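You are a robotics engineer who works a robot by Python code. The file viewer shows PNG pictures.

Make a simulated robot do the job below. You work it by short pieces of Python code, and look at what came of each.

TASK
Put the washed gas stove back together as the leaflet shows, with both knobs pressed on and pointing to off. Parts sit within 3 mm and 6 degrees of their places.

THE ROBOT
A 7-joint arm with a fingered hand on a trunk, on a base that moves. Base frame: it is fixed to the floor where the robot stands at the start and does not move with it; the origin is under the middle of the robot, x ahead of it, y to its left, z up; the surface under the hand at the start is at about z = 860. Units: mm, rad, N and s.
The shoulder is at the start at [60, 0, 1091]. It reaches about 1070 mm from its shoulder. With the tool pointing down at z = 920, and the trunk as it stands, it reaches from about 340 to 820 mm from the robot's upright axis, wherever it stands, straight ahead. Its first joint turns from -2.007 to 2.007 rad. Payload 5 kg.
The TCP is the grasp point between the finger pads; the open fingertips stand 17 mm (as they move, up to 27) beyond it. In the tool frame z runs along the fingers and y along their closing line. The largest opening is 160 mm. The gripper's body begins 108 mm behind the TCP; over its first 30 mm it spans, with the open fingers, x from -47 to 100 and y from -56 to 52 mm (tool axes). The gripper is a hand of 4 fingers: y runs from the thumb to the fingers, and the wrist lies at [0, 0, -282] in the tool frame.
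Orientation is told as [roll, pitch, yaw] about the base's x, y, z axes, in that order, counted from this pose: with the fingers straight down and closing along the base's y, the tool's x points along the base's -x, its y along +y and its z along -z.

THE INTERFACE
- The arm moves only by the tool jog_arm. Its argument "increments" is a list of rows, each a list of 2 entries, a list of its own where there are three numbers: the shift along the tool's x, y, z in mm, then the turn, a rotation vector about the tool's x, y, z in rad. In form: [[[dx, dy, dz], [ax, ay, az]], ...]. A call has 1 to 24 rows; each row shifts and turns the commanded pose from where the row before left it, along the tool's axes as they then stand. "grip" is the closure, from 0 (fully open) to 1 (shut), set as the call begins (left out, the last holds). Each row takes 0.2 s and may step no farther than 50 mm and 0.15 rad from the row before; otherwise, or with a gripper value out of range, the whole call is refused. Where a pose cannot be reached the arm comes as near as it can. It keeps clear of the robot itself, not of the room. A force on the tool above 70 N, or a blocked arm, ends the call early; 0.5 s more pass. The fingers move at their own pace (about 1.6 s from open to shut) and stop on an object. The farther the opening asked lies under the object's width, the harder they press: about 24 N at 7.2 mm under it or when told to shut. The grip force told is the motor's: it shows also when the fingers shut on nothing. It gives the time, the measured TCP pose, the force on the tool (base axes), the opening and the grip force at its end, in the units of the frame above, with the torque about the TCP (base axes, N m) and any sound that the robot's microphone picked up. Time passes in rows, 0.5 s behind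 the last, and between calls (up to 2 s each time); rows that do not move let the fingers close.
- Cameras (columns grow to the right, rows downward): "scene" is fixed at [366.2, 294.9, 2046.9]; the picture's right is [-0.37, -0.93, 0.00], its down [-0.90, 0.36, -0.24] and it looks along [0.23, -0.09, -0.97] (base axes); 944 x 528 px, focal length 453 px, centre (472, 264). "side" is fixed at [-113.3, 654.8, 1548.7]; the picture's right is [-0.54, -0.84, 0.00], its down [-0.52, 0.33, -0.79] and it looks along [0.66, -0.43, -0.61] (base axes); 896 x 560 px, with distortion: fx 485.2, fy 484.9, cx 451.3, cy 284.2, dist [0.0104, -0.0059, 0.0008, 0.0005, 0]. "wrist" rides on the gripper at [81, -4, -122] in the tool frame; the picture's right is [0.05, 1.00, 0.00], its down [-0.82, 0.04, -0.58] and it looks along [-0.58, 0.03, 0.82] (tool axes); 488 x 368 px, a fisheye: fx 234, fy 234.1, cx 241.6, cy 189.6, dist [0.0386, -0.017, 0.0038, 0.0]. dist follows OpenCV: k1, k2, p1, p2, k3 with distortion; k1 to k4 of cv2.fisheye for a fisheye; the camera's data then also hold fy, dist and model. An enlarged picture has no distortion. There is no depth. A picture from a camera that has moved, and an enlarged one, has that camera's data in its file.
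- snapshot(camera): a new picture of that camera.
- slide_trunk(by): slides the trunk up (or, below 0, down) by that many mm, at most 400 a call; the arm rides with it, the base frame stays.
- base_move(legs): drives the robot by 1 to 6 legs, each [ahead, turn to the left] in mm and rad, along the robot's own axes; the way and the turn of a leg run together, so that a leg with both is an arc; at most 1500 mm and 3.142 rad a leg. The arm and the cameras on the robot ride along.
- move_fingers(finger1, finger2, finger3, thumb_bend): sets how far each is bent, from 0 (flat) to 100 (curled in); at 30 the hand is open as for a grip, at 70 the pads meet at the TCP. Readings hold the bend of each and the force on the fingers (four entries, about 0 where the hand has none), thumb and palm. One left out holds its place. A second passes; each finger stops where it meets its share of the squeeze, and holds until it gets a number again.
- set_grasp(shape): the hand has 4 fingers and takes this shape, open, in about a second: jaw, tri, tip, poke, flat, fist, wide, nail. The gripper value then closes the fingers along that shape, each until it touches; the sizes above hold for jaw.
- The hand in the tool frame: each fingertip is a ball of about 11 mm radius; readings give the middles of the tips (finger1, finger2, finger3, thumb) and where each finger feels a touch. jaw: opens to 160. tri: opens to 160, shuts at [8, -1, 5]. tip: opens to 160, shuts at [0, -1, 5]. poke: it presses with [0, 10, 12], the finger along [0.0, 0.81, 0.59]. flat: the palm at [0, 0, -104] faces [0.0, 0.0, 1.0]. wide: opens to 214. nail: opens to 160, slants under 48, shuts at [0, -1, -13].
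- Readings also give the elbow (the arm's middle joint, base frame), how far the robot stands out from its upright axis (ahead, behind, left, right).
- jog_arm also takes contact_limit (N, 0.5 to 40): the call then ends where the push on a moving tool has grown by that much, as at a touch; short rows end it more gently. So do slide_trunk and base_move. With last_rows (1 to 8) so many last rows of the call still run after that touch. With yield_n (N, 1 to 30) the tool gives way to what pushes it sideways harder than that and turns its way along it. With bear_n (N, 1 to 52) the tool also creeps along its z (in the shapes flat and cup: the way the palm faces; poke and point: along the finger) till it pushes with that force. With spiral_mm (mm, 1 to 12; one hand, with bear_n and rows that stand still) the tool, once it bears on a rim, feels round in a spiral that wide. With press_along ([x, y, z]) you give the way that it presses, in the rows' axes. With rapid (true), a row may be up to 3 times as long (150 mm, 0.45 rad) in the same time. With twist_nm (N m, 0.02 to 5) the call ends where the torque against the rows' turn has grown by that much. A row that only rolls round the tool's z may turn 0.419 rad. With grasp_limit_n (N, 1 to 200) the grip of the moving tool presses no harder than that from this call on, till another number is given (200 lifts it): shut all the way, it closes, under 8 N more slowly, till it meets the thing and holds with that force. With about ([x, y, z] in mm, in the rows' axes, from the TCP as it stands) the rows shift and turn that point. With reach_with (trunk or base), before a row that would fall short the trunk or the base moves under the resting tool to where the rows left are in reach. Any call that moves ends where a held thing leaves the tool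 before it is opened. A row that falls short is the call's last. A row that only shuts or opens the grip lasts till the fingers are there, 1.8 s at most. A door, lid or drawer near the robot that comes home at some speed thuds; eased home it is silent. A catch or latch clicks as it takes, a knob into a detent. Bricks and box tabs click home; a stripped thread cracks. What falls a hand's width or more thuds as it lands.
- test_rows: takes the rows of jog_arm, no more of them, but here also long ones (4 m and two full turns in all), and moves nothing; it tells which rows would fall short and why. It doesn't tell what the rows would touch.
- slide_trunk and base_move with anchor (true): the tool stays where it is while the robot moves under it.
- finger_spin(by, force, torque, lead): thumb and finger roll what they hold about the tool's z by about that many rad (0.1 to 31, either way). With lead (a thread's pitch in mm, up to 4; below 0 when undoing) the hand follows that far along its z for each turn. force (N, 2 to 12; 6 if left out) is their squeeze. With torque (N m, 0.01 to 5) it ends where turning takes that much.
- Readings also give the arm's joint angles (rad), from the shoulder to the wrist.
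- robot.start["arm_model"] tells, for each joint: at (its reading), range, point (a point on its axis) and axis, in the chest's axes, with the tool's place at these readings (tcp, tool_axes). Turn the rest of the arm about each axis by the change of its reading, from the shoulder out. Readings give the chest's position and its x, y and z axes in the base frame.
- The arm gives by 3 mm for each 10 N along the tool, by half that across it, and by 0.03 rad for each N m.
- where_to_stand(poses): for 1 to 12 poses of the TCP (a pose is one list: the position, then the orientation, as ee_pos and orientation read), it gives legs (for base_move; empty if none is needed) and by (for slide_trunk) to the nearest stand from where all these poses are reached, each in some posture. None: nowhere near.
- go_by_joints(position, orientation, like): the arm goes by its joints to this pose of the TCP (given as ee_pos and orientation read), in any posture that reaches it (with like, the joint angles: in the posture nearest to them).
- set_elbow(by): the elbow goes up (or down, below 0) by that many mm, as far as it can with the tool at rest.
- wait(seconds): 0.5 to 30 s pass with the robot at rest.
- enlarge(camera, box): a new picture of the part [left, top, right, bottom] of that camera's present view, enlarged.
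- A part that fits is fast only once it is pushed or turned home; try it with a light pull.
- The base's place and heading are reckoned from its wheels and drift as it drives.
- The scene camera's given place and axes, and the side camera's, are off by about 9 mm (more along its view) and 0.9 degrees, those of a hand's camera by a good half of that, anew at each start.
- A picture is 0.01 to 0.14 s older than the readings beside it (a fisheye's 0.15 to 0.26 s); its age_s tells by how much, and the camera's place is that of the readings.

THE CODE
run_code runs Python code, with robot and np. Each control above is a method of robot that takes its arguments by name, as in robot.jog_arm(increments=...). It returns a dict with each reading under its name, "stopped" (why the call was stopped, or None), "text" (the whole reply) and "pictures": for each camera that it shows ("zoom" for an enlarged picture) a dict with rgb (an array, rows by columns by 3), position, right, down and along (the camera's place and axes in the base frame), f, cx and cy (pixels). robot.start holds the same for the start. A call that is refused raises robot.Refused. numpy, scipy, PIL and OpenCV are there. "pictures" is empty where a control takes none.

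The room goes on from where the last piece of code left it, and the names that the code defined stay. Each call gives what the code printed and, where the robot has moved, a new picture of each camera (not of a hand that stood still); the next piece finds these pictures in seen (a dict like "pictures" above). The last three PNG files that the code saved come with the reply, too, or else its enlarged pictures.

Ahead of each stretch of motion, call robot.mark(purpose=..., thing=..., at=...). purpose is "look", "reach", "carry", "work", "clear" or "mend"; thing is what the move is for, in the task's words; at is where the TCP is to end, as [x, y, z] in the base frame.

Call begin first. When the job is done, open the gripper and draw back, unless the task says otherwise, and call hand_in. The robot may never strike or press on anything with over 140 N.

Request:
begin()

```text
The code runs in /workdir/runs/start0.
clock: 0.0
ee_pos: [544.8, 25.0, 1192.2]
orientation: [0.0, -0.001, 0.0]
ft_force: [0.2, -0.3, 1.1]
wrist_torque: [-0.01, 0.01, -0.05]
gripper_width: 160.2
grip_force: 0.0
shape: jaw
bend: [30.0, 30.0, 30.0, 30.0]
finger forces: [0.0, 0.0, 0.1, 0.0, 0.0, 0.0]
fingertips: [[30.3, 90.3, 7.3], [0.0, 90.0, 6.9], [-30.2, 90.2, 7.1], [0.4, -92.0, 4.1]]
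joint angles: [0.091, 0.133, 0.161, 1.525, -0.579, 1.791, -2.059]
elbow: [149.6, -1.6, 1466.9]
trunk travel left (down, up): [-700.0, 290.0]
robot x, y, heading: [-1.2, 2.4, 0.001]
stands out: [607.0, 302.0, 345.0, 345.0]
chest position: [-0.1, -0.4, 1090.8]
chest axes: [[1.0, 0.0, 0.0], [0.0, 1.0, -0.0001], [0.0, 0.0001, 1.0]]
at 0 s; pictures: scene, wrist, side
```

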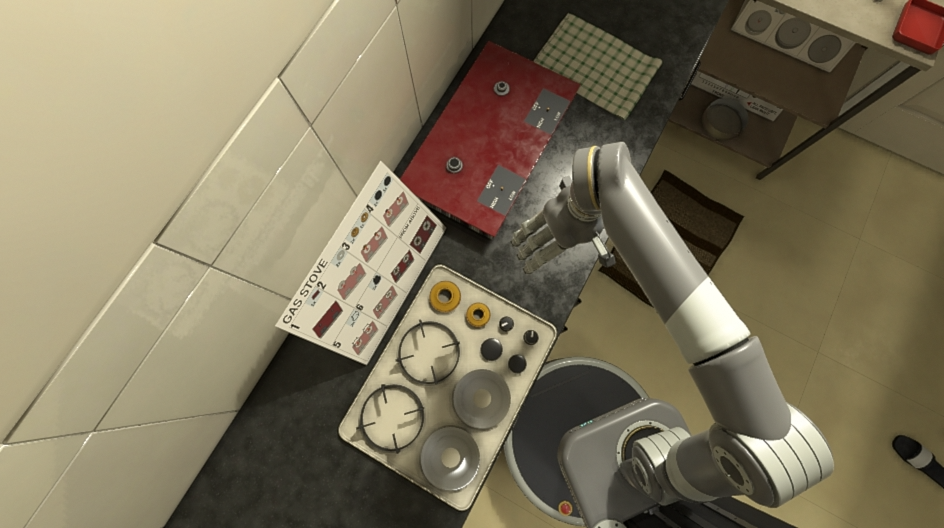

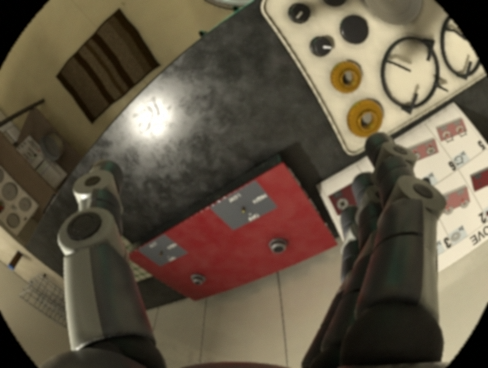

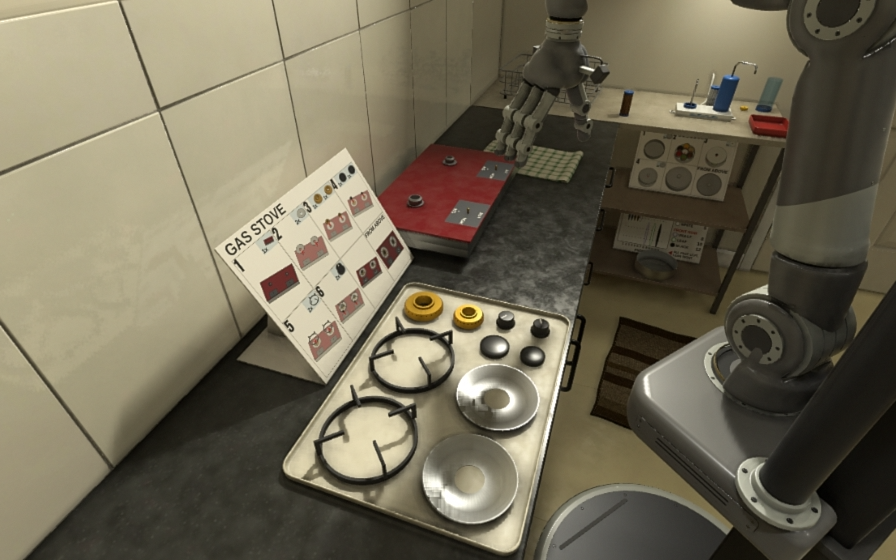

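```python
from PIL import Image
import cv2, json
print(robot.start.keys())
print(robot.start['arm_model'])
for k,v in robot.start['pictures'].items():
    print(k,{a:b for a,b in v.items() if a!='rgb'})
def zoom(cam,box,name):
    r=robot.enlarge(camera=cam,box=box)
    p=r['pictures']['zoom']
    Image.fromarray(p['rgb']).save(name+'.png')
    print(name,p['rgb'].shape,{a:b for a,b in p.items() if a!='rgb'})
    return p
z1=zoom('side',[205,140,425,390],'z1')
z2=zoom('scene',[270,155,455,370],'z2')
```

```text
dict_keys(['stopped', 'text', 'clock', 'ee_pos', 'orientation', 'ft_force', 'wrist_torque', 'gripper_width', 'grip_force', 'shape', 'bend', 'finger forces', 'fingertips', 'joint angles', 'elbow', 'trunk travel left (down, up)', 'robot x, y, heading', 'stands out', 'chest position', 'chest axes', 'pictures', 'arm_model'])
{'at': [0.09146, 0.13317, 0.16057, 1.52612, -0.57927, 1.79071, -2.05931], 'range': [[-1.95477, 1.95477], [-0.31416, 2.70526], [-2.56563, 2.56563], [0.03491, 2.56563], [-2.86234, 2.86234], [-2.86234, 2.86234], [-3.00197, 3.00197]], 'point': [[60.0, -0.1, -99.9], [60.0, -0.1, 0.1], [75.3, -1.5, 115.1], [150.2, -2.0, 378.4], [278.7, 6.1, 406.8], [544.3, 24.6, 383.7], [544.3, 24.6, 313.7]], 'axis': [[0.0, 0.0001, -1.0], [0.0914, 0.9958, 0.0001], [0.1321, -0.0122, 0.9912], [-0.0676, 0.9975, 0.0213], [0.9938, 0.0692, -0.0866], [0.4065, 0.7647, -0.5001], [0.0001, 0.0001, -1.0]], 'slides': [False, False, False, False, False, False, False], 'tcp': [544.4, 24.6, 102.0], 'tool_axes': [[-1.0, -0.0001, -0.0001], [0.0, 1.0, 0.0001], [0.0001, 0.0001, -1.0]]}
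scene {'position': array([ 366.2,  294.9, 2046.9]), 'right': array([-0.37 , -0.929,  0.   ]), 'down': array([-0.9013,  0.359 , -0.2423]), 'along': array([ 0.2251, -0.0897, -0.9702]), 'f': 453.2, 'cx': 472.0, 'cy': 264.0, 'age_s': 0.118}
wrist {'position': array([ 463.4,   20.1, 1315. ]), 'right': array([-5.110e-02,  9.987e-01, -3.000e-04]), 'down': array([0.8164, 0.0419, 0.576 ]), 'along': array([ 0.5752,  0.0292, -0.8175]), 'f': 234.0, 'cx': 241.6, 'cy': 189.6, 'fy': 234.1, 'dist': array([ 0.0386, -0.017 ,  0.0038,  0.    ]), 'model': 'fisheye', 'age_s': 0.191}
side {'position': array([-113.3,  654.8, 1548.7]), 'right': array([-0.5413, -0.8408,  0.    ]), 'down': array([-0.5169,  0.3328, -0.7887]), 'along': array([ 0.6631, -0.4269, -0.6148]), 'f': 485.2, 'cx': 451.3, 'cy': 284.2, 'fy': 484.9, 'dist': array([ 0.0104, -0.0059,  0.0008,  0.0005,  0.    ]), 'model': 'radial', 'age_s': 0.13}
z1 (563, 896, 3) {'position': array([-113.3,  654.8, 1548.7]), 'right': array([-0.5413, -0.8408,  0.    ]), 'down': array([-0.5169,  0.3328, -0.7887]), 'along': array([ 0.6631, -0.4269, -0.6148]), 'f': 1092.9, 'cx': 754.5, 'cy': 324.9, 'age_s': 0.13}
z2 (528, 944, 3) {'position': array([ 366.2,  294.9, 2046.9]), 'right': array([-0.37 , -0.929,  0.   ]), 'down': array([-0.9013,  0.359 , -0.2423]), 'along': array([ 0.2251, -0.0897, -0.9702]), 'f': 1113.0, 'cx': 740.9, 'cy': 267.7, 'age_s': 0.118}
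at 0 s; pictures: z1.png, z2.png
```

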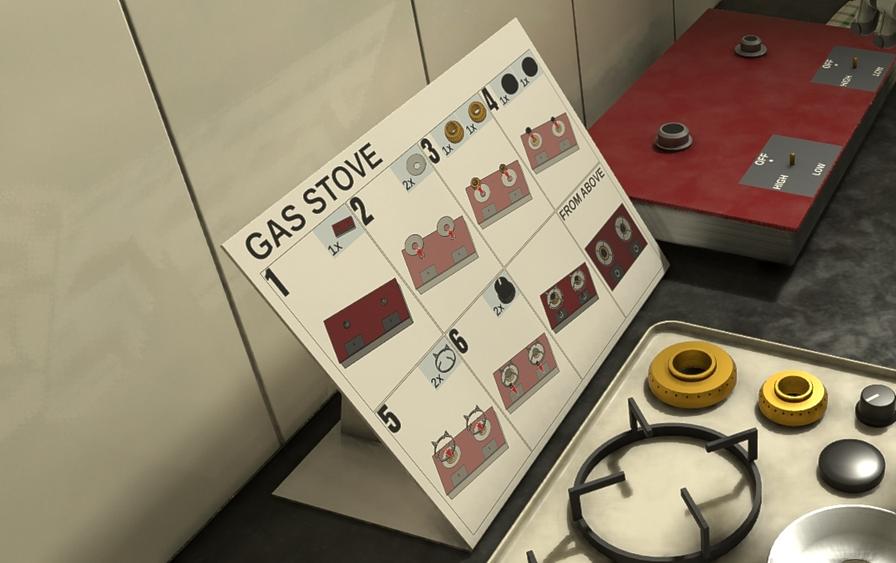

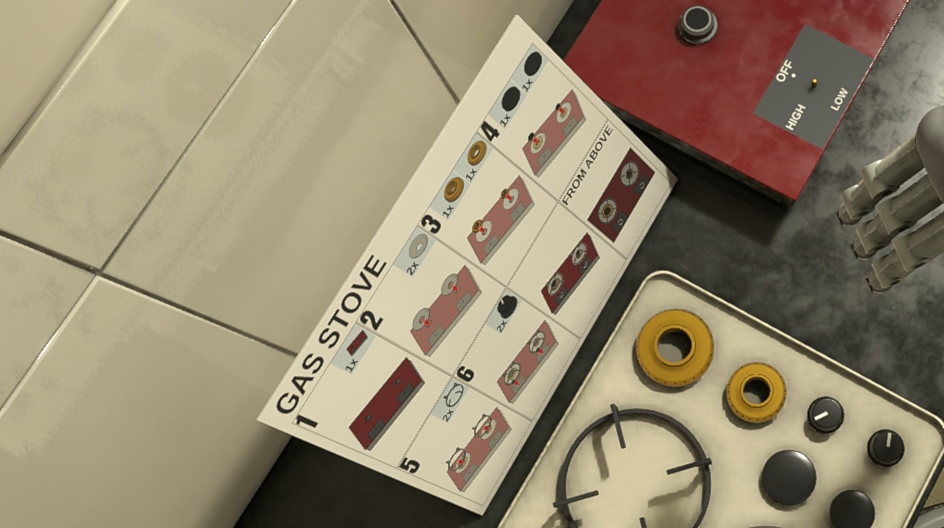

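```python
def zoomq(cam,box):
    r=robot.enlarge(camera=cam,box=box)
    return r['pictures']['zoom']
def ray(p,u,v):
    if p.get('model')=='fisheye':
        K=np.array([[p['f'],0,p['cx']],[0,p['fy'],p['cy']],[0,0,1.]])
        xy=cv2.fisheye.undistortPoints(np.array([[[u,v]]],float),K,np.array(p['dist'],float))[0,0]
    elif p.get('model')=='radial':
        K=np.array([[p['f'],0,p['cx']],[0,p['fy'],p['cy']],[0,0,1.]])
        xy=cv2.undistortPoints(np.array([[[u,v]]],float),K,np.array(p['dist'],float))[0,0]
    else:
        xy=[(u-p['cx'])/p['f'],(v-p['cy'])/p.get('fy',p['f'])]
    d=np.array(p['along'])+xy[0]*np.array(p['right'])+xy[1]*np.array(p['down'])
    return np.array(p['position'],float),d/np.linalg.norm(d)
def atz(p,u,v,z):
    o,d=ray(p,u,v); return o+d*(z-o[2])/d[2]
def proj(p,X):
    X=np.asarray(X,float); sh=X.shape[:-1]; X=X.reshape(-1,3)-np.array(p['position'])
    c=np.stack([X@np.array(p['right']),X@np.array(p['down']),X@np.array(p['along'])],1)
    if p.get('model')=='fisheye':
        r=np.hypot(c[:,0],c[:,1]); th=np.arctan2(r,c[:,2]); k=p['dist']
        td=th*(1+k[0]*th**2+k[1]*th**4+k[2]*th**6+k[3]*th**8)
        s=td/np.maximum(r,1e-9)
        uv=np.stack([p['cx']+p['f']*c[:,0]*s,p['cy']+p['fy']*c[:,1]*s],1)
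    else:
        x=c[:,0]/c[:,2]; y=c[:,1]/c[:,2]
        if p.get('model')=='radial':
            k1,k2,p1,p2,k3=p['dist']; r2=x*x+y*y; f=1+k1*r2+k2*r2*r2+k3*r2**3
            x,y=x*f+2*p1*x*y+p2*(r2+2*x*x), y*f+p1*(r2+2*y*y)+2*p2*x*y
        uv=np.stack([p['cx']+p['f']*x,p['cy']+p.get('fy',p['f'])*y],1)
    return uv.reshape(sh+(2,))
def tri(rays):
    A=np.zeros((3,3));b=np.zeros(3)
    for o,d in rays:
        M=np.eye(3)-np.outer(d,d);A+=M;b+=M@o
    X=np.linalg.solve(A,b)
    return X,[float(np.linalg.norm(np.cross(X-o,d))) for o,d in rays]
cs={'TL':((222,245),(257,420)),'TR':((517,18),(517,15)),'BR':((669,265),(677,181)),'BL':((471,548),(483,516))}
L={}
for k,(a,b) in cs.items():
    L[k],e=tri([ray(z1,*a),ray(z2,*b)]);print(k,L[k],e)
def leaf(cam,zc,a0,a1,b0,b1,W=1000):
    idx=0 if cam=='side' else 1
    src=np.float32([cs[k][idx] for k in ['TL','TR','BR','BL']])
    H=cv2.getPerspectiveTransform(np.float32([[0,0],[1,0],[1,1],[0,1]]),src)
    q=cv2.perspectiveTransform(np.float32([[[a0,b0],[a1,b0],[a1,b1],[a0,b1]]]),H)[0]
    rs=[ray(zc,*x) for x in q]
    P=np.array([o+d*1000 for o,d in rs])
    uv=proj(robot.start['pictures'][cam],P)
    box=[int(uv[:,0].min())-1,int(uv[:,1].min())-1,int(uv[:,0].max())+2,int(uv[:,1].max())+2]
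    z=zoomq(cam,box)
    uv=proj(z,P)
    Hh=int(W*(b1-b0)/(a1-a0)*0.66)
    M=cv2.getPerspectiveTransform(np.float32(uv),np.float32([[0,0],[W,0],[W,Hh],[0,Hh]]))
    return cv2.warpPerspective(z['rgb'],M,(W,Hh),flags=cv2.INTER_CUBIC)
Image.fromarray(leaf('side',z1,0.5,1,0.5,1)).save('a.png')
Image.fromarray(leaf('scene',z2,0.5,1,0.5,1)).save('b.png')
Image.fromarray(leaf('side',z1,0.5,1,0.1,0.6)).save('c.png')
```

```text
TL [ 604.77794278  624.54822138 1134.37647225] [0.7687522236627967, 0.7687522236628418]
TR [ 864.33304564  304.87691828 1136.14013095] [6.421799101321107, 6.421799101321103]
BR [753.16136128 211.92913452 876.19213857] [4.56846780165963, 4.568467801659722]
BL [492.36842888 531.39403885 874.67010719] [1.2237453810136567, 1.2237453810134589]
at 0 s; pictures: a.png, b.png, c.png
```

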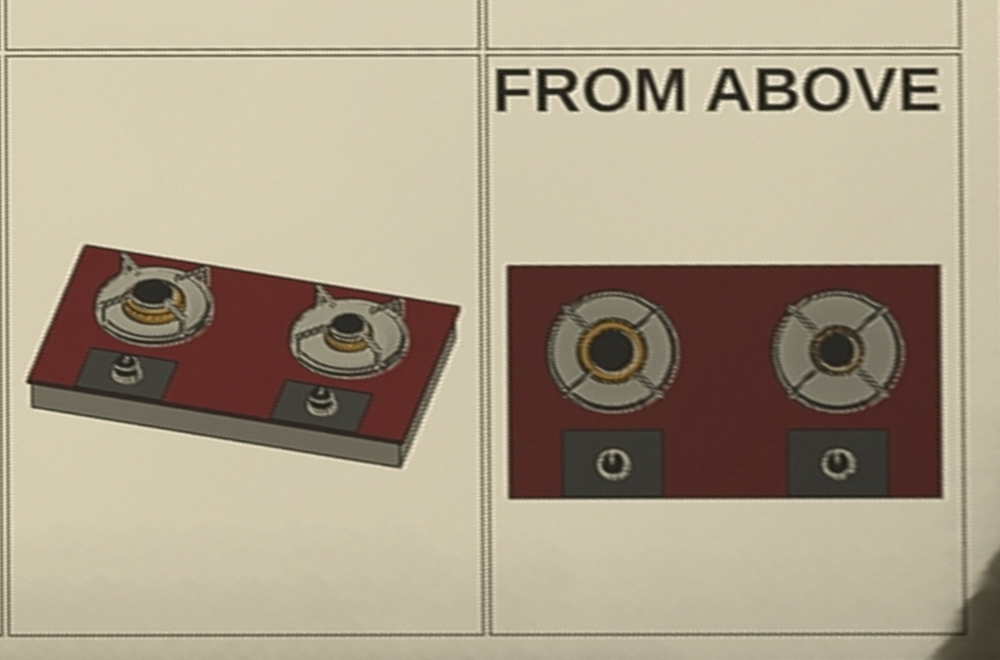

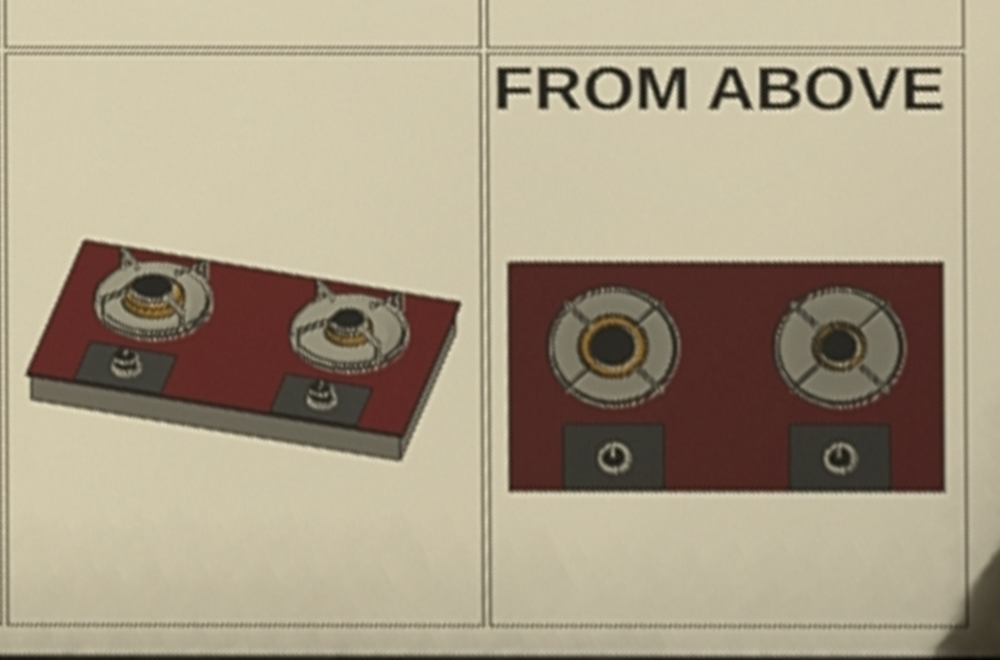

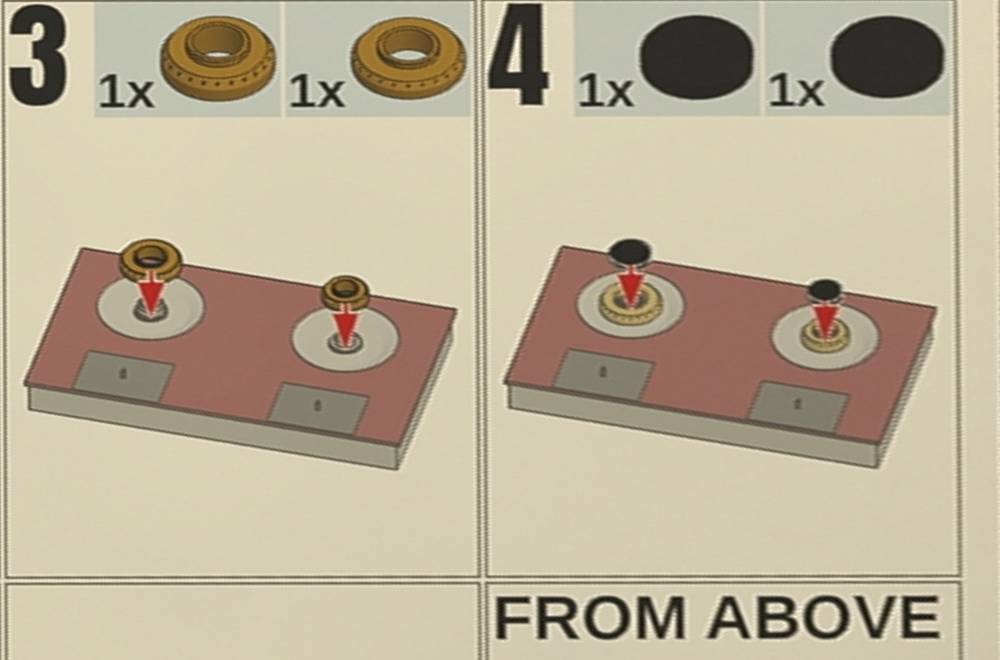

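```python
Image.fromarray(leaf('side',z1,0,0.5,0.5,1)).save('a.png')
Image.fromarray(leaf('side',z1,0,0.5,0.1,0.6)).save('b.png')
Image.fromarray(leaf('scene',z2,0.74,1,0.66,0.92)).save('c.png')
```

```text
at 0 s; pictures: a.png, b.png, c.png
```

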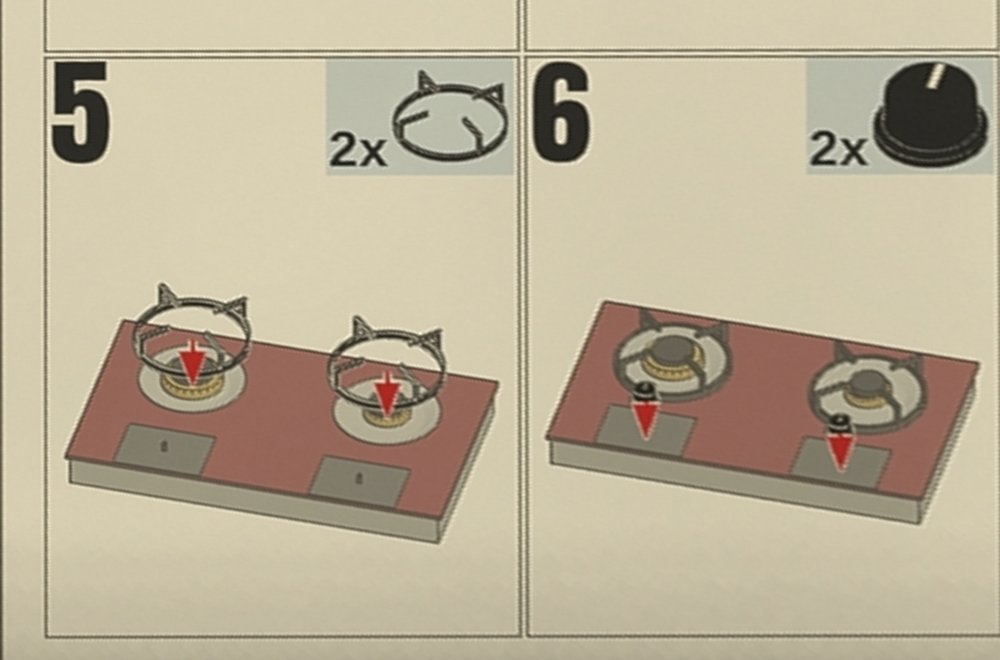

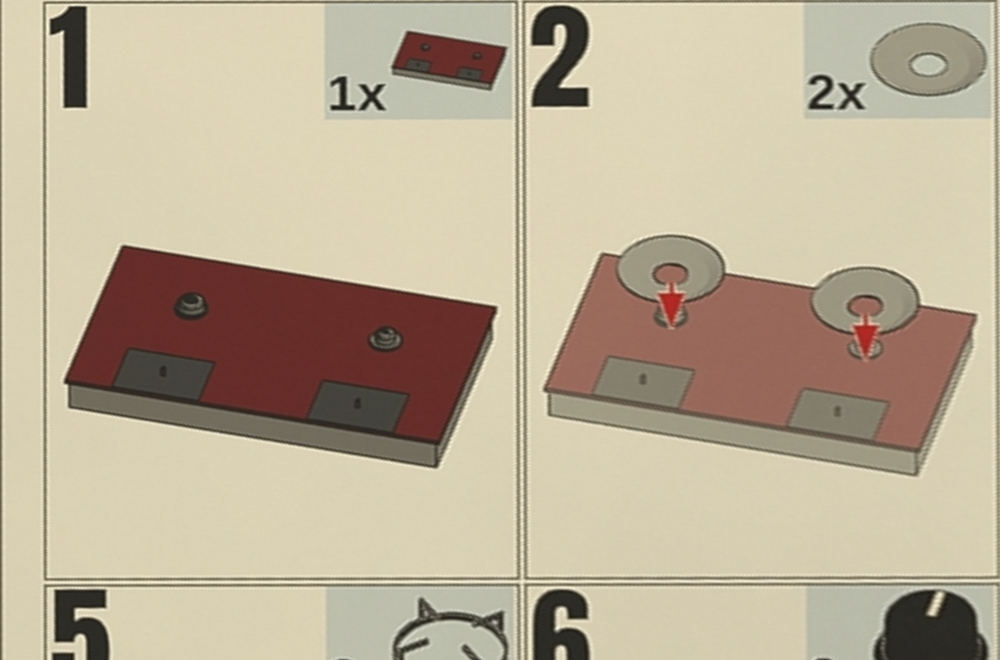

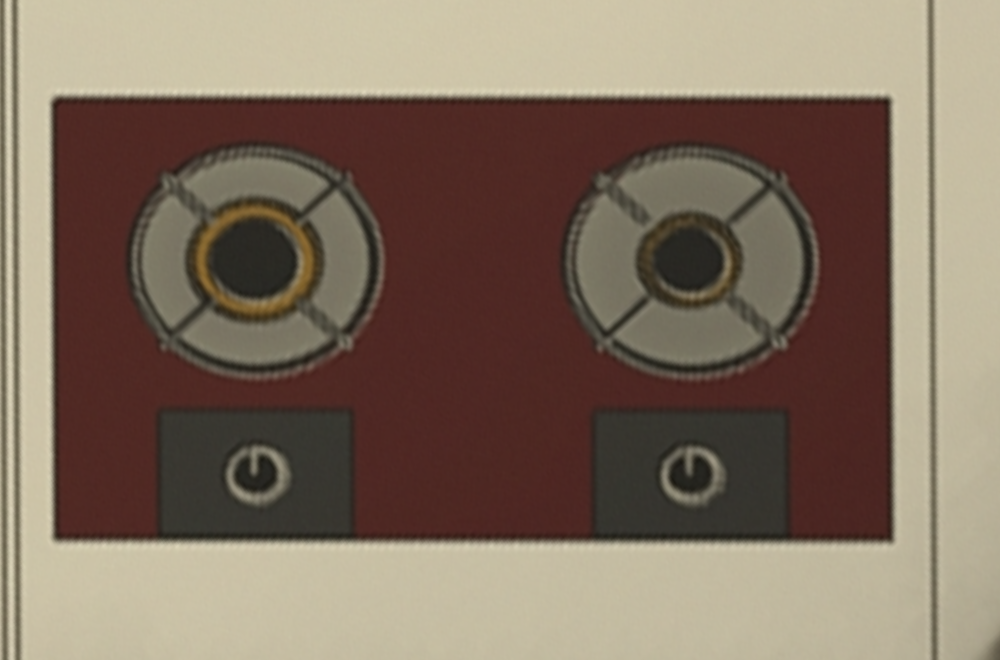

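```python
t1=zoom('side',[390,280,560,380],'a')
t2=zoom('scene',[420,275,560,380],'b')
t3=zoom('side',[300,315,550,535],'c')
```

```text
a (563, 896, 3) {'position': array([-113.3,  654.8, 1548.7]), 'right': array([-0.5413, -0.8408,  0.    ]), 'down': array([-0.5169,  0.3328, -0.7887]), 'along': array([ 0.6631, -0.4269, -0.6148]), 'f': 2558.4, 'cx': 323.3, 'cy': 40.2, 'age_s': 0.13}
b (528, 944, 3) {'position': array([ 366.2,  294.9, 2046.9]), 'right': array([-0.37 , -0.929,  0.   ]), 'down': array([-0.9013,  0.359 , -0.2423]), 'along': array([ 0.2251, -0.0897, -0.9702]), 'f': 2279.0, 'cx': 381.5, 'cy': -55.3, 'age_s': 0.118}
c (563, 896, 3) {'position': array([-113.3,  654.8, 1548.7]), 'right': array([-0.5413, -0.8408,  0.    ]), 'down': array([-0.5169,  0.3328, -0.7887]), 'along': array([ 0.6631, -0.4269, -0.6148]), 'f': 1246.2, 'cx': 515.4, 'cy': -79.1, 'age_s': 0.13}
at 0 s; pictures: a.png, b.png, c.png
```

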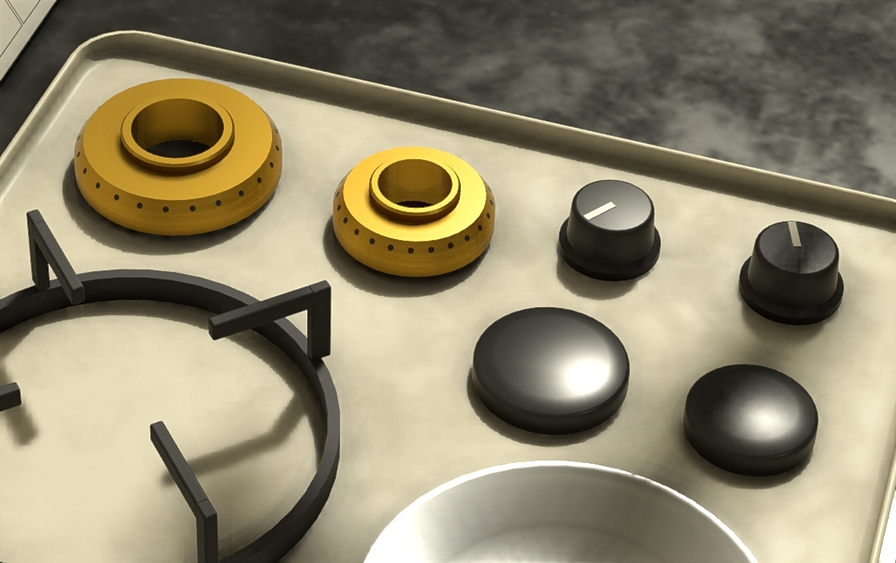

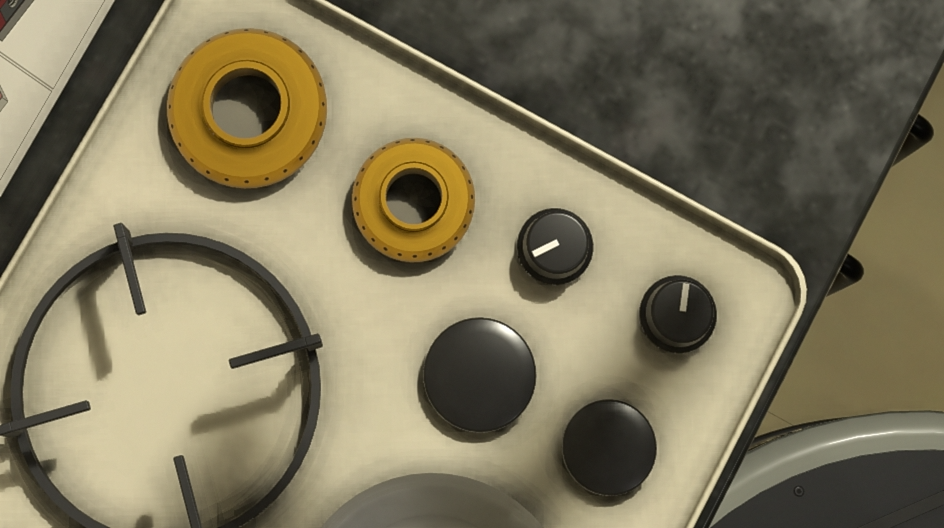

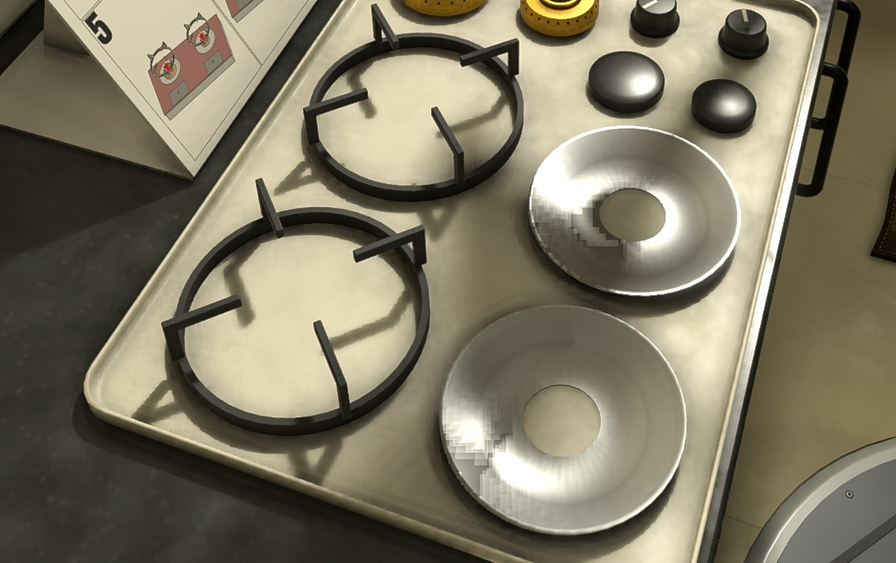

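```python
s1=zoom('side',[370,135,530,265],'a')
s2=zoom('scene',[395,35,590,245],'b')
t4=zoom('scene',[335,310,520,510],'c')
```

```text
a (563, 896, 3) {'position': array([-113.3,  654.8, 1548.7]), 'right': array([-0.5413, -0.8408,  0.    ]), 'down': array([-0.5169,  0.3328, -0.7887]), 'along': array([ 0.6631, -0.4269, -0.6148]), 'f': 2100.2, 'cx': 453.7, 'cy': 646.1, 'age_s': 0.13}
b (528, 944, 3) {'position': array([ 366.2,  294.9, 2046.9]), 'right': array([-0.37 , -0.929,  0.   ]), 'down': array([-0.9013,  0.359 , -0.2423]), 'along': array([ 0.2251, -0.0897, -0.9702]), 'f': 1139.5, 'cx': 420.5, 'cy': 575.8, 'age_s': 0.118}
c (528, 944, 3) {'position': array([ 366.2,  294.9, 2046.9]), 'right': array([-0.37 , -0.929,  0.   ]), 'down': array([-0.9013,  0.359 , -0.2423]), 'along': array([ 0.2251, -0.0897, -0.9702]), 'f': 1196.5, 'cx': 589.5, 'cy': -121.4, 'age_s': 0.118}
at 0 s; pictures: a.png, b.png, c.png
```

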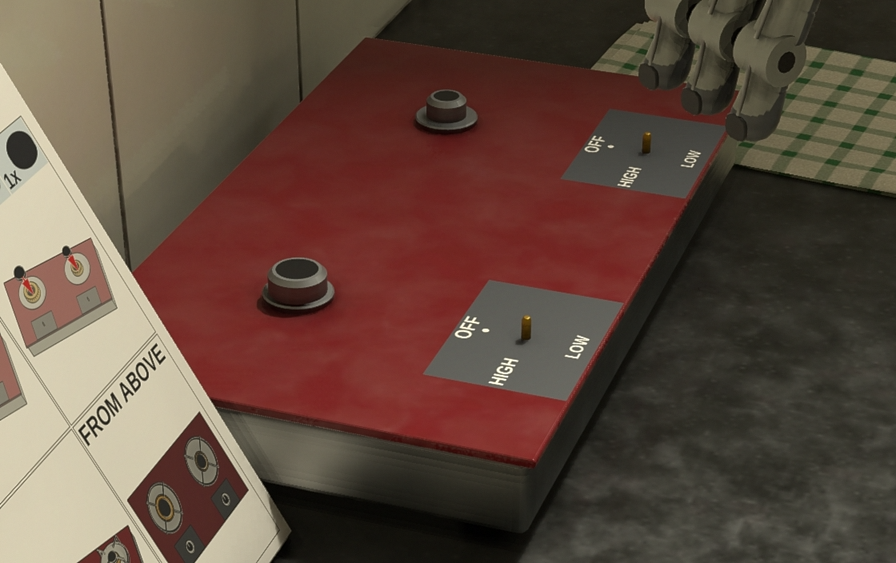

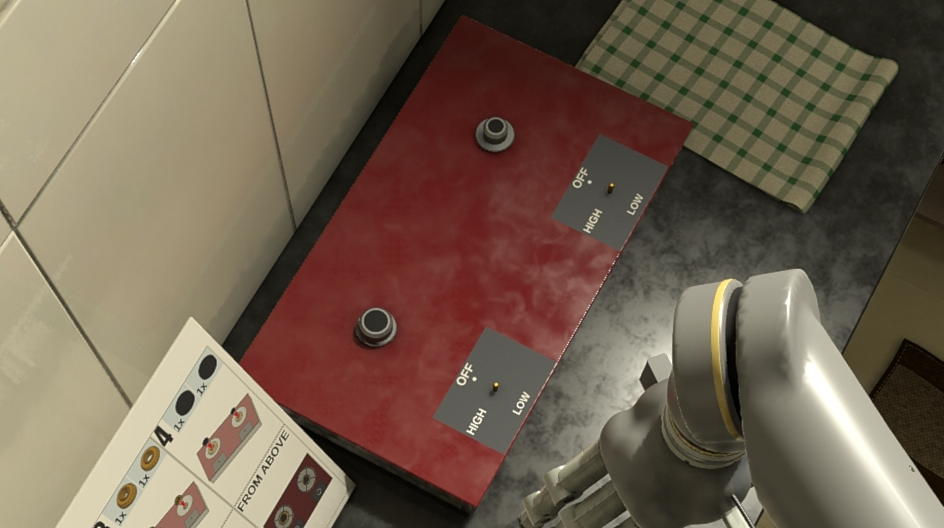

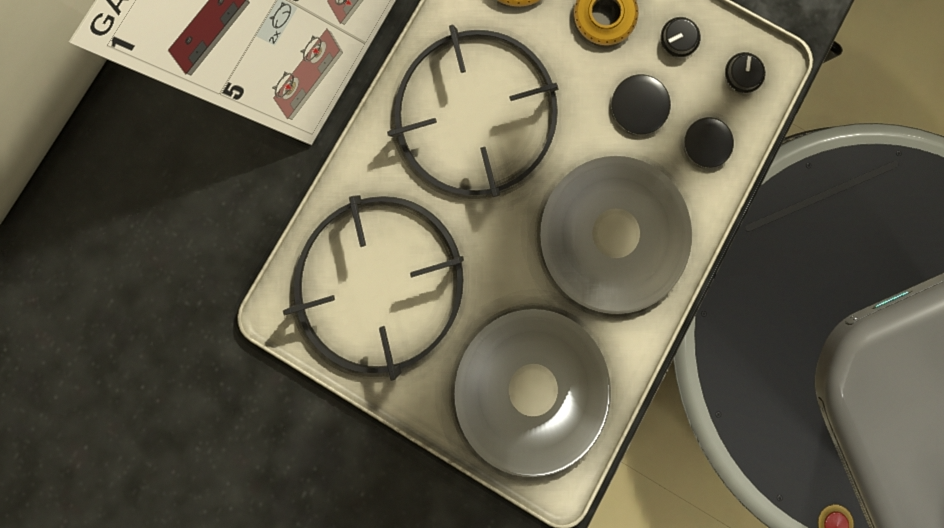

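```python
P0=robot.start['pictures']
def mosaic(cam,box,S=6):
    # sharp undistorted mosaic of box (in ideal pinhole px)
    base=P0[cam]; f=base['f']*S
    W=int((box[2]-box[0])*S);H=int((box[3]-box[1])*S)
    out=dict(position=base['position'],right=base['right'],down=base['down'],along=base['along'],f=f,cx=(base['cx']-box[0])*S,cy=(base['cy']-box[1])*S)
    img=np.zeros((H,W,3),np.uint8)
    h,w=base['rgb'].shape[:2]; tw=w//6; th=h//6
    xs=np.arange(box[0]-3,box[2],tw-12); ys=np.arange(box[1]-3,box[3],th-12)
    for y in ys:
        for x in xs:
            x0=int(min(max(x,0),w-tw));y0=int(min(max(y,0),h-th))
            z=zoomq(cam,[x0,y0,x0+tw,y0+th])
            s=f/z['f']
            M=np.array([[s,0,out['cx']-s*z['cx']+0.5*s-0.5],[0,s,out['cy']-s*z['cy']+0.5*s-0.5]])
            wimg=cv2.warpAffine(z['rgb'],M,(W,H),flags=cv2.INTER_CUBIC)
            m=np.zeros(z['rgb'].shape[:2],np.uint8);m[4:-4,4:-4]=1
            m=cv2.warpAffine(m,M,(W,H),flags=cv2.INTER_NEAREST)
            img[m>0]=wimg[m>0]
    out['rgb']=img
    return out
import time
t=time.time()
Msc=mosaic('scene',[325,30,640,520]); Msd=mosaic('side',[275,60,620,558])
print(time.time()-t)
Image.fromarray(Msc['rgb']).save('/tmp/Msc.png');Image.fromarray(Msd['rgb']).save('/tmp/Msd.png')
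pts={'postL':((296,268),(375,321)),'postR':((446,95),(495,126)),'stemL':((526,316),(496,385)),'stemR':((647,133),(612,186)),
'dotL':((486,330),(474,379)),'dotR':((611,146),(590,182)),'cFL':((534,464),(477,507)),'cBR':((368,37),(463,16)),
'pL1':((489,280),(486,327)),'pL2':((424,374),(434,418)),'pR1':((609,110),(600,134)),'pR2':((562,179),(552,216))}
for k,(a,b) in pts.items():
    X,e=tri([ray(s1,*a),ray(s2,*b)]);print(k,X.round(1),np.round(e,1))
pts={'burnB':((178,129),(246,103)),'burnS':((415,183),(414,196)),'k1':((612,206),(556,243)),'k2':((797,247),(682,311)),'capB':((551,357),(479,374)),'capS':((751,408),(609,447))}
for k,(a,b) in pts.items():
    X,e=tri([ray(t1,*a),ray(t2,*b)]);print(k,X.round(1),np.round(e,1))
pts={'d1':((633,214),(616,233)),'d2':((562,421),(533,390)),'d1rim':((635,210),(616,235)),'d2rim':((563,419),(532,392)),'s1':((414,112),(475,113)),'s2':((301,316),(376,286))}
for k,(a,b) in pts.items():
    X,e=tri([ray(t3,*a),ray(t4,*b)]);print(k,X.round(1),np.round(e,1))
```

```text
72.38313627243042
postL [886.4 131.2 958.6] [7.1 7.1]
postR [1052.1  -76.8  959. ] [10.5 10.5]
stemL [776.9  39.9 949.7] [6.9 6.9]
stemR [ 942.8 -168.8  949.5] [9.9 9.9]
dotL [796.6  55.2 935.9] [7.4 7.4]
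dotR [ 963.3 -154.1  936. ] [10.2 10.2]
cFL [668.2 106.6 930. ] [5.4 5.4]
cBR [1206.9 -104.6  942.9] [12. 12.]
pL1 [846.4  20.5 936.4] [7.8 7.8]
pL2 [772.5 111.7 936. ] [5.9 5.9]
pR1 [1014.9 -189.6  934.7] [10.6 10.6]
pR2 [941.5 -98.8 934.6] [9.5 9.5]
burnB [580.4 281.1 891.6] [3.2 3.2]
burnS [504.  218.7 889.4] [3.3 3.3]
k1 [455.1 159.9 885.7] [3.9 3.9]
k2 [399.7 113.7 883.9] [4.1 4.1]
capB [410.  221.2 874.3] [2.9 2.9]
capS [352.1 173.9 871.3] [3.1 3.1]
d1 [308.3 289.1 862.4] [1.7 1.7]
d2 [208.7 414.2 859.6] [0.4 0.4]
d1rim [306.6 289.6 868.7] [2. 2.]
d2rim [207.7 414.8 863.8] [0.1 0.1]
s1 [462.3 374.1 875. ] [1. 1.]
s2 [348.9 516.4 873.5] [0.5 0.5]
at 0 s; pictures: none, as the robot has not moved
```

```python
def crop(p,X,half=100,S=4,grid=True):
    # crop about 3D point or pixel; returns a camera dict
    uv=proj(p,X) if len(X)==3 else np.array(X,float)
    x0=int(uv[0])-half;y0=int(uv[1])-half
    M=np.array([[S,0,-x0*S+(S-1)/2],[0,S,-y0*S+(S-1)/2]],float)
    img=cv2.warpAffine(p['rgb'],M,(2*half*S,2*half*S),flags=cv2.INTER_CUBIC)
    if grid:
        st=20 if half>45 else 10
        for x in range((x0//st+1)*st,x0+2*half,st):
            xx=int((x-x0)*S+(S-1)/2);cv2.line(img,(xx,0),(xx,6),(0,255,255),1)
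            if x%(2*st)==0: cv2.putText(img,str(x),(xx-12,17),0,0.35,(0,255,255),1)
        for y in range((y0//st+1)*st,y0+2*half,st):
            yy=int((y-y0)*S+(S-1)/2);cv2.line(img,(0,yy),(6,yy),(0,255,255),1)
            if y%(2*st)==0: cv2.putText(img,str(y),(8,yy+4),0,0.35,(0,255,255),1)
    return img,(x0,y0)
def save(img,n): Image.fromarray(np.ascontiguousarray(img)).save(n+'.png')
ims=[];ims2=[]
for X in [[886,131,950],[1052,-77,950],[777,40,945],[943,-169,945]]:
    a,o=crop(Msc,X,60,4);ims.append(a);print(o)
    a,o=crop(Msd,X,60,4);ims2.append(a);print(o)
save(np.vstack([np.hstack(ims[:2]),np.hstack(ims2[:2])]),'a')
save(np.vstack([np.hstack(ims[2:]),np.hstack(ims2[2:])]),'b')
save(cv2.resize(Msd['rgb'],None,fx=.4,fy=.4,interpolation=cv2.INTER_AREA),'c')
print(Msc['rgb'].shape,Msd['rgb'].shape)
```

```text
(730, 749)
(764, 777)
(1021, 288)
(966, 536)
(1016, 896)
(1081, 836)
(1298, 424)
(1245, 581)
(2940, 1890, 3) (2988, 2070, 3)
at 0 s; pictures: a.png, b.png, c.png
```

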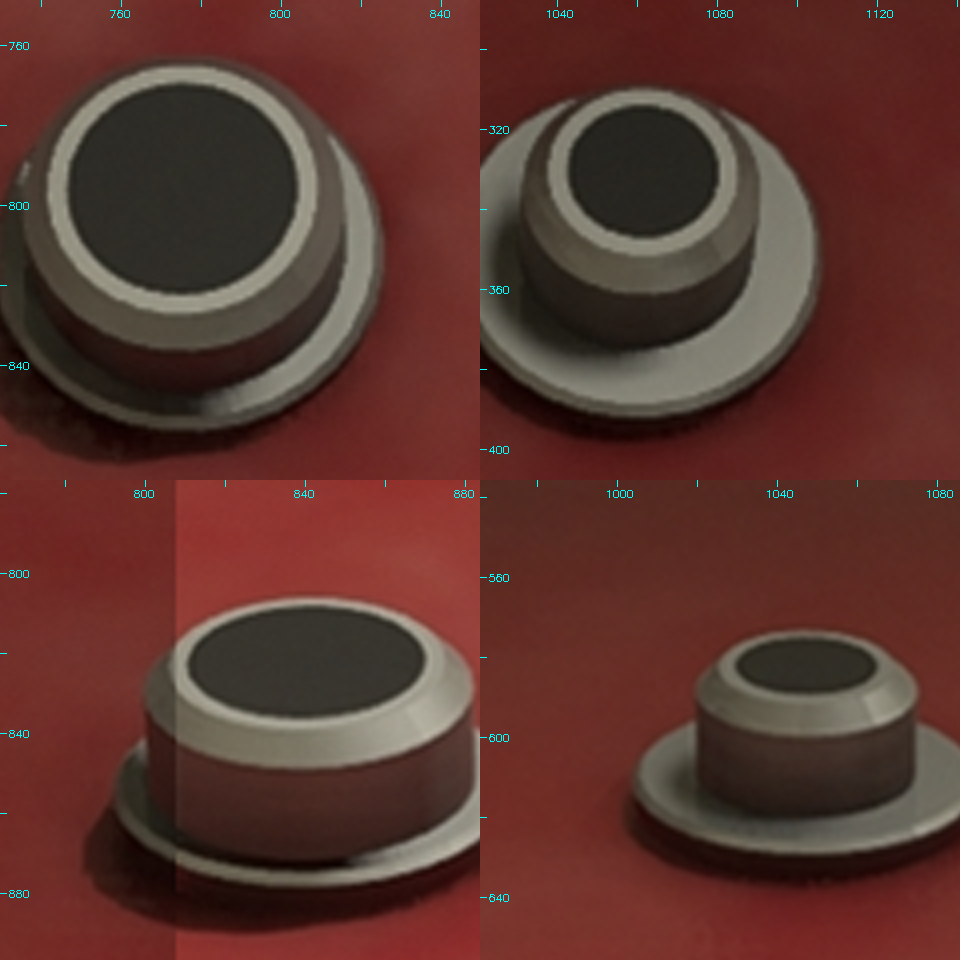

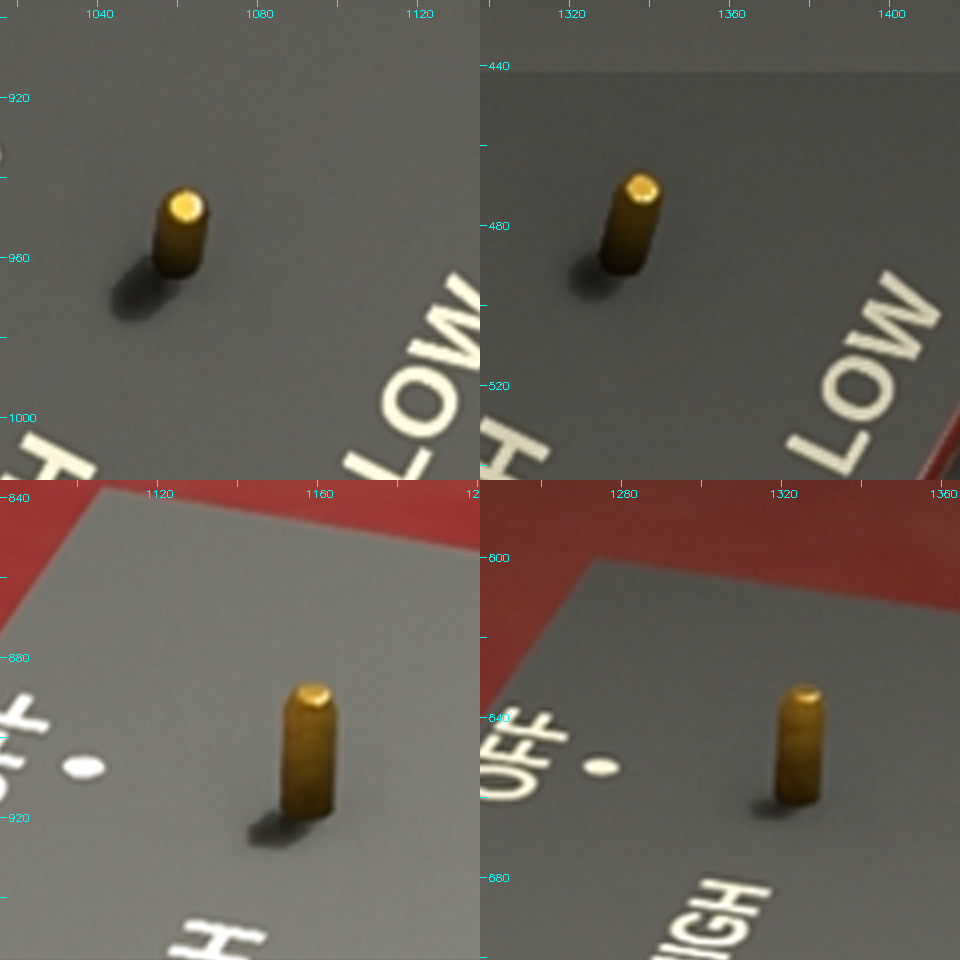

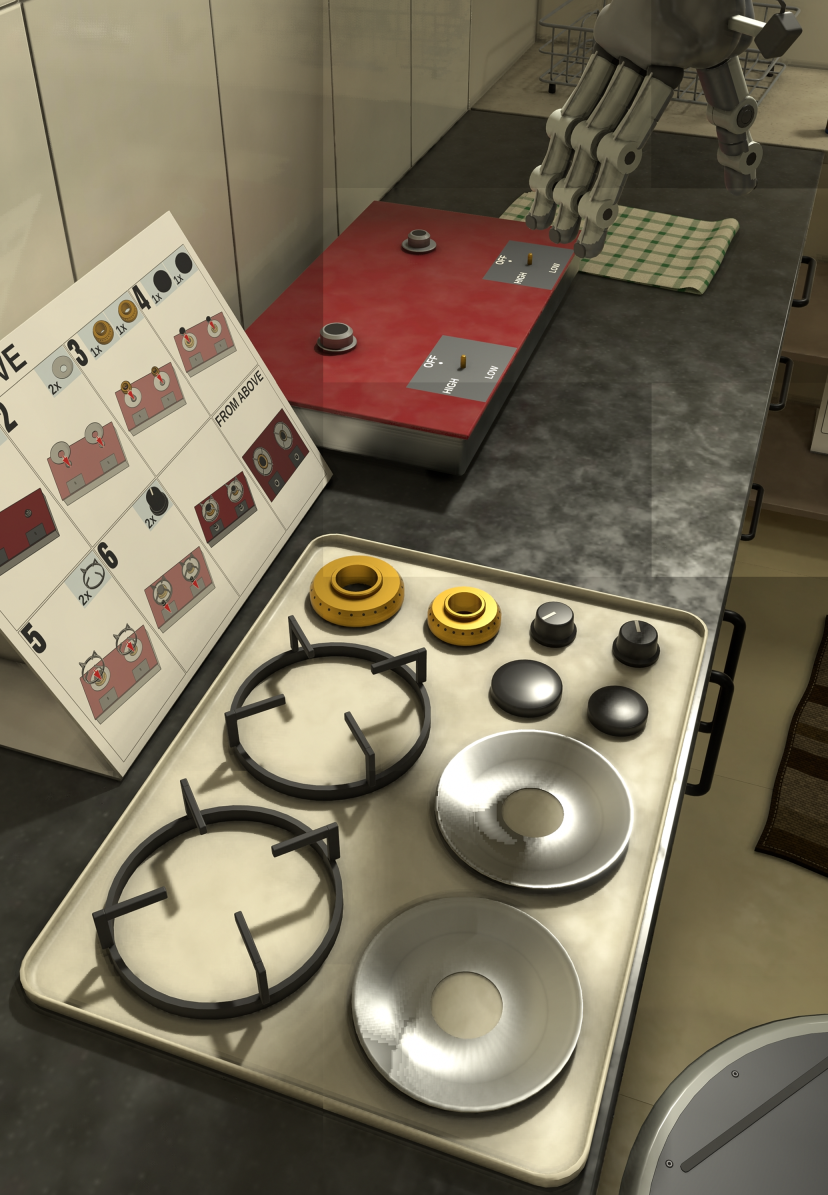

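```python
from scipy.spatial.transform import Rotation as Rot
R0=np.diag([-1.,1,-1])
def Rof(o): return Rot.from_euler('xyz',o).as_matrix()@R0
st=robot.start
Rt=Rof(st['orientation']);pt=np.array(st['ee_pos'])
tips=np.array(st['fingertips'])@Rt.T+pt
print(tips)
ims=[]
for M in (Msc,Msd):
    a,o=crop(M,tips[1]*0.6+tips[3]*0.4+[0,0,50],300,1,False)
    a=cv2.resize(a,None,fx=1.5,fy=1.5,interpolation=cv2.INTER_CUBIC)
    for t in tips:
        uv=(proj(M,t)-o)*1.5; r=11*M['f']/((t-M['position'])@M['along'])*1.5
        cv2.circle(a,tuple(int(x) for x in uv),int(r),(0,255,0),1)
    ims.append(a);print(o)
save(ims[0],'a');save(ims[1],'b')
w1=zoom('wrist',[130,150,350,310],'c')
```

```text
[[ 514.50731515  115.3        1184.86970366]
 [ 544.8069      115.         1185.30000345]
 [ 575.0070849   115.2        1185.13020354]
 [ 544.4041002   -67.         1188.09960205]]
(1122, 927)
(1277, 71)
c (488, 488, 3) {'position': array([ 463.4,   20.1, 1315. ]), 'right': array([-5.110e-02,  9.987e-01, -3.000e-04]), 'down': array([0.8164, 0.0419, 0.576 ]), 'along': array([ 0.5752,  0.0292, -0.8175]), 'f': 441.1, 'cx': 248.0, 'cy': 150.5, 'age_s': 0.191}
at 0 s; pictures: a.png, b.png, c.png
```

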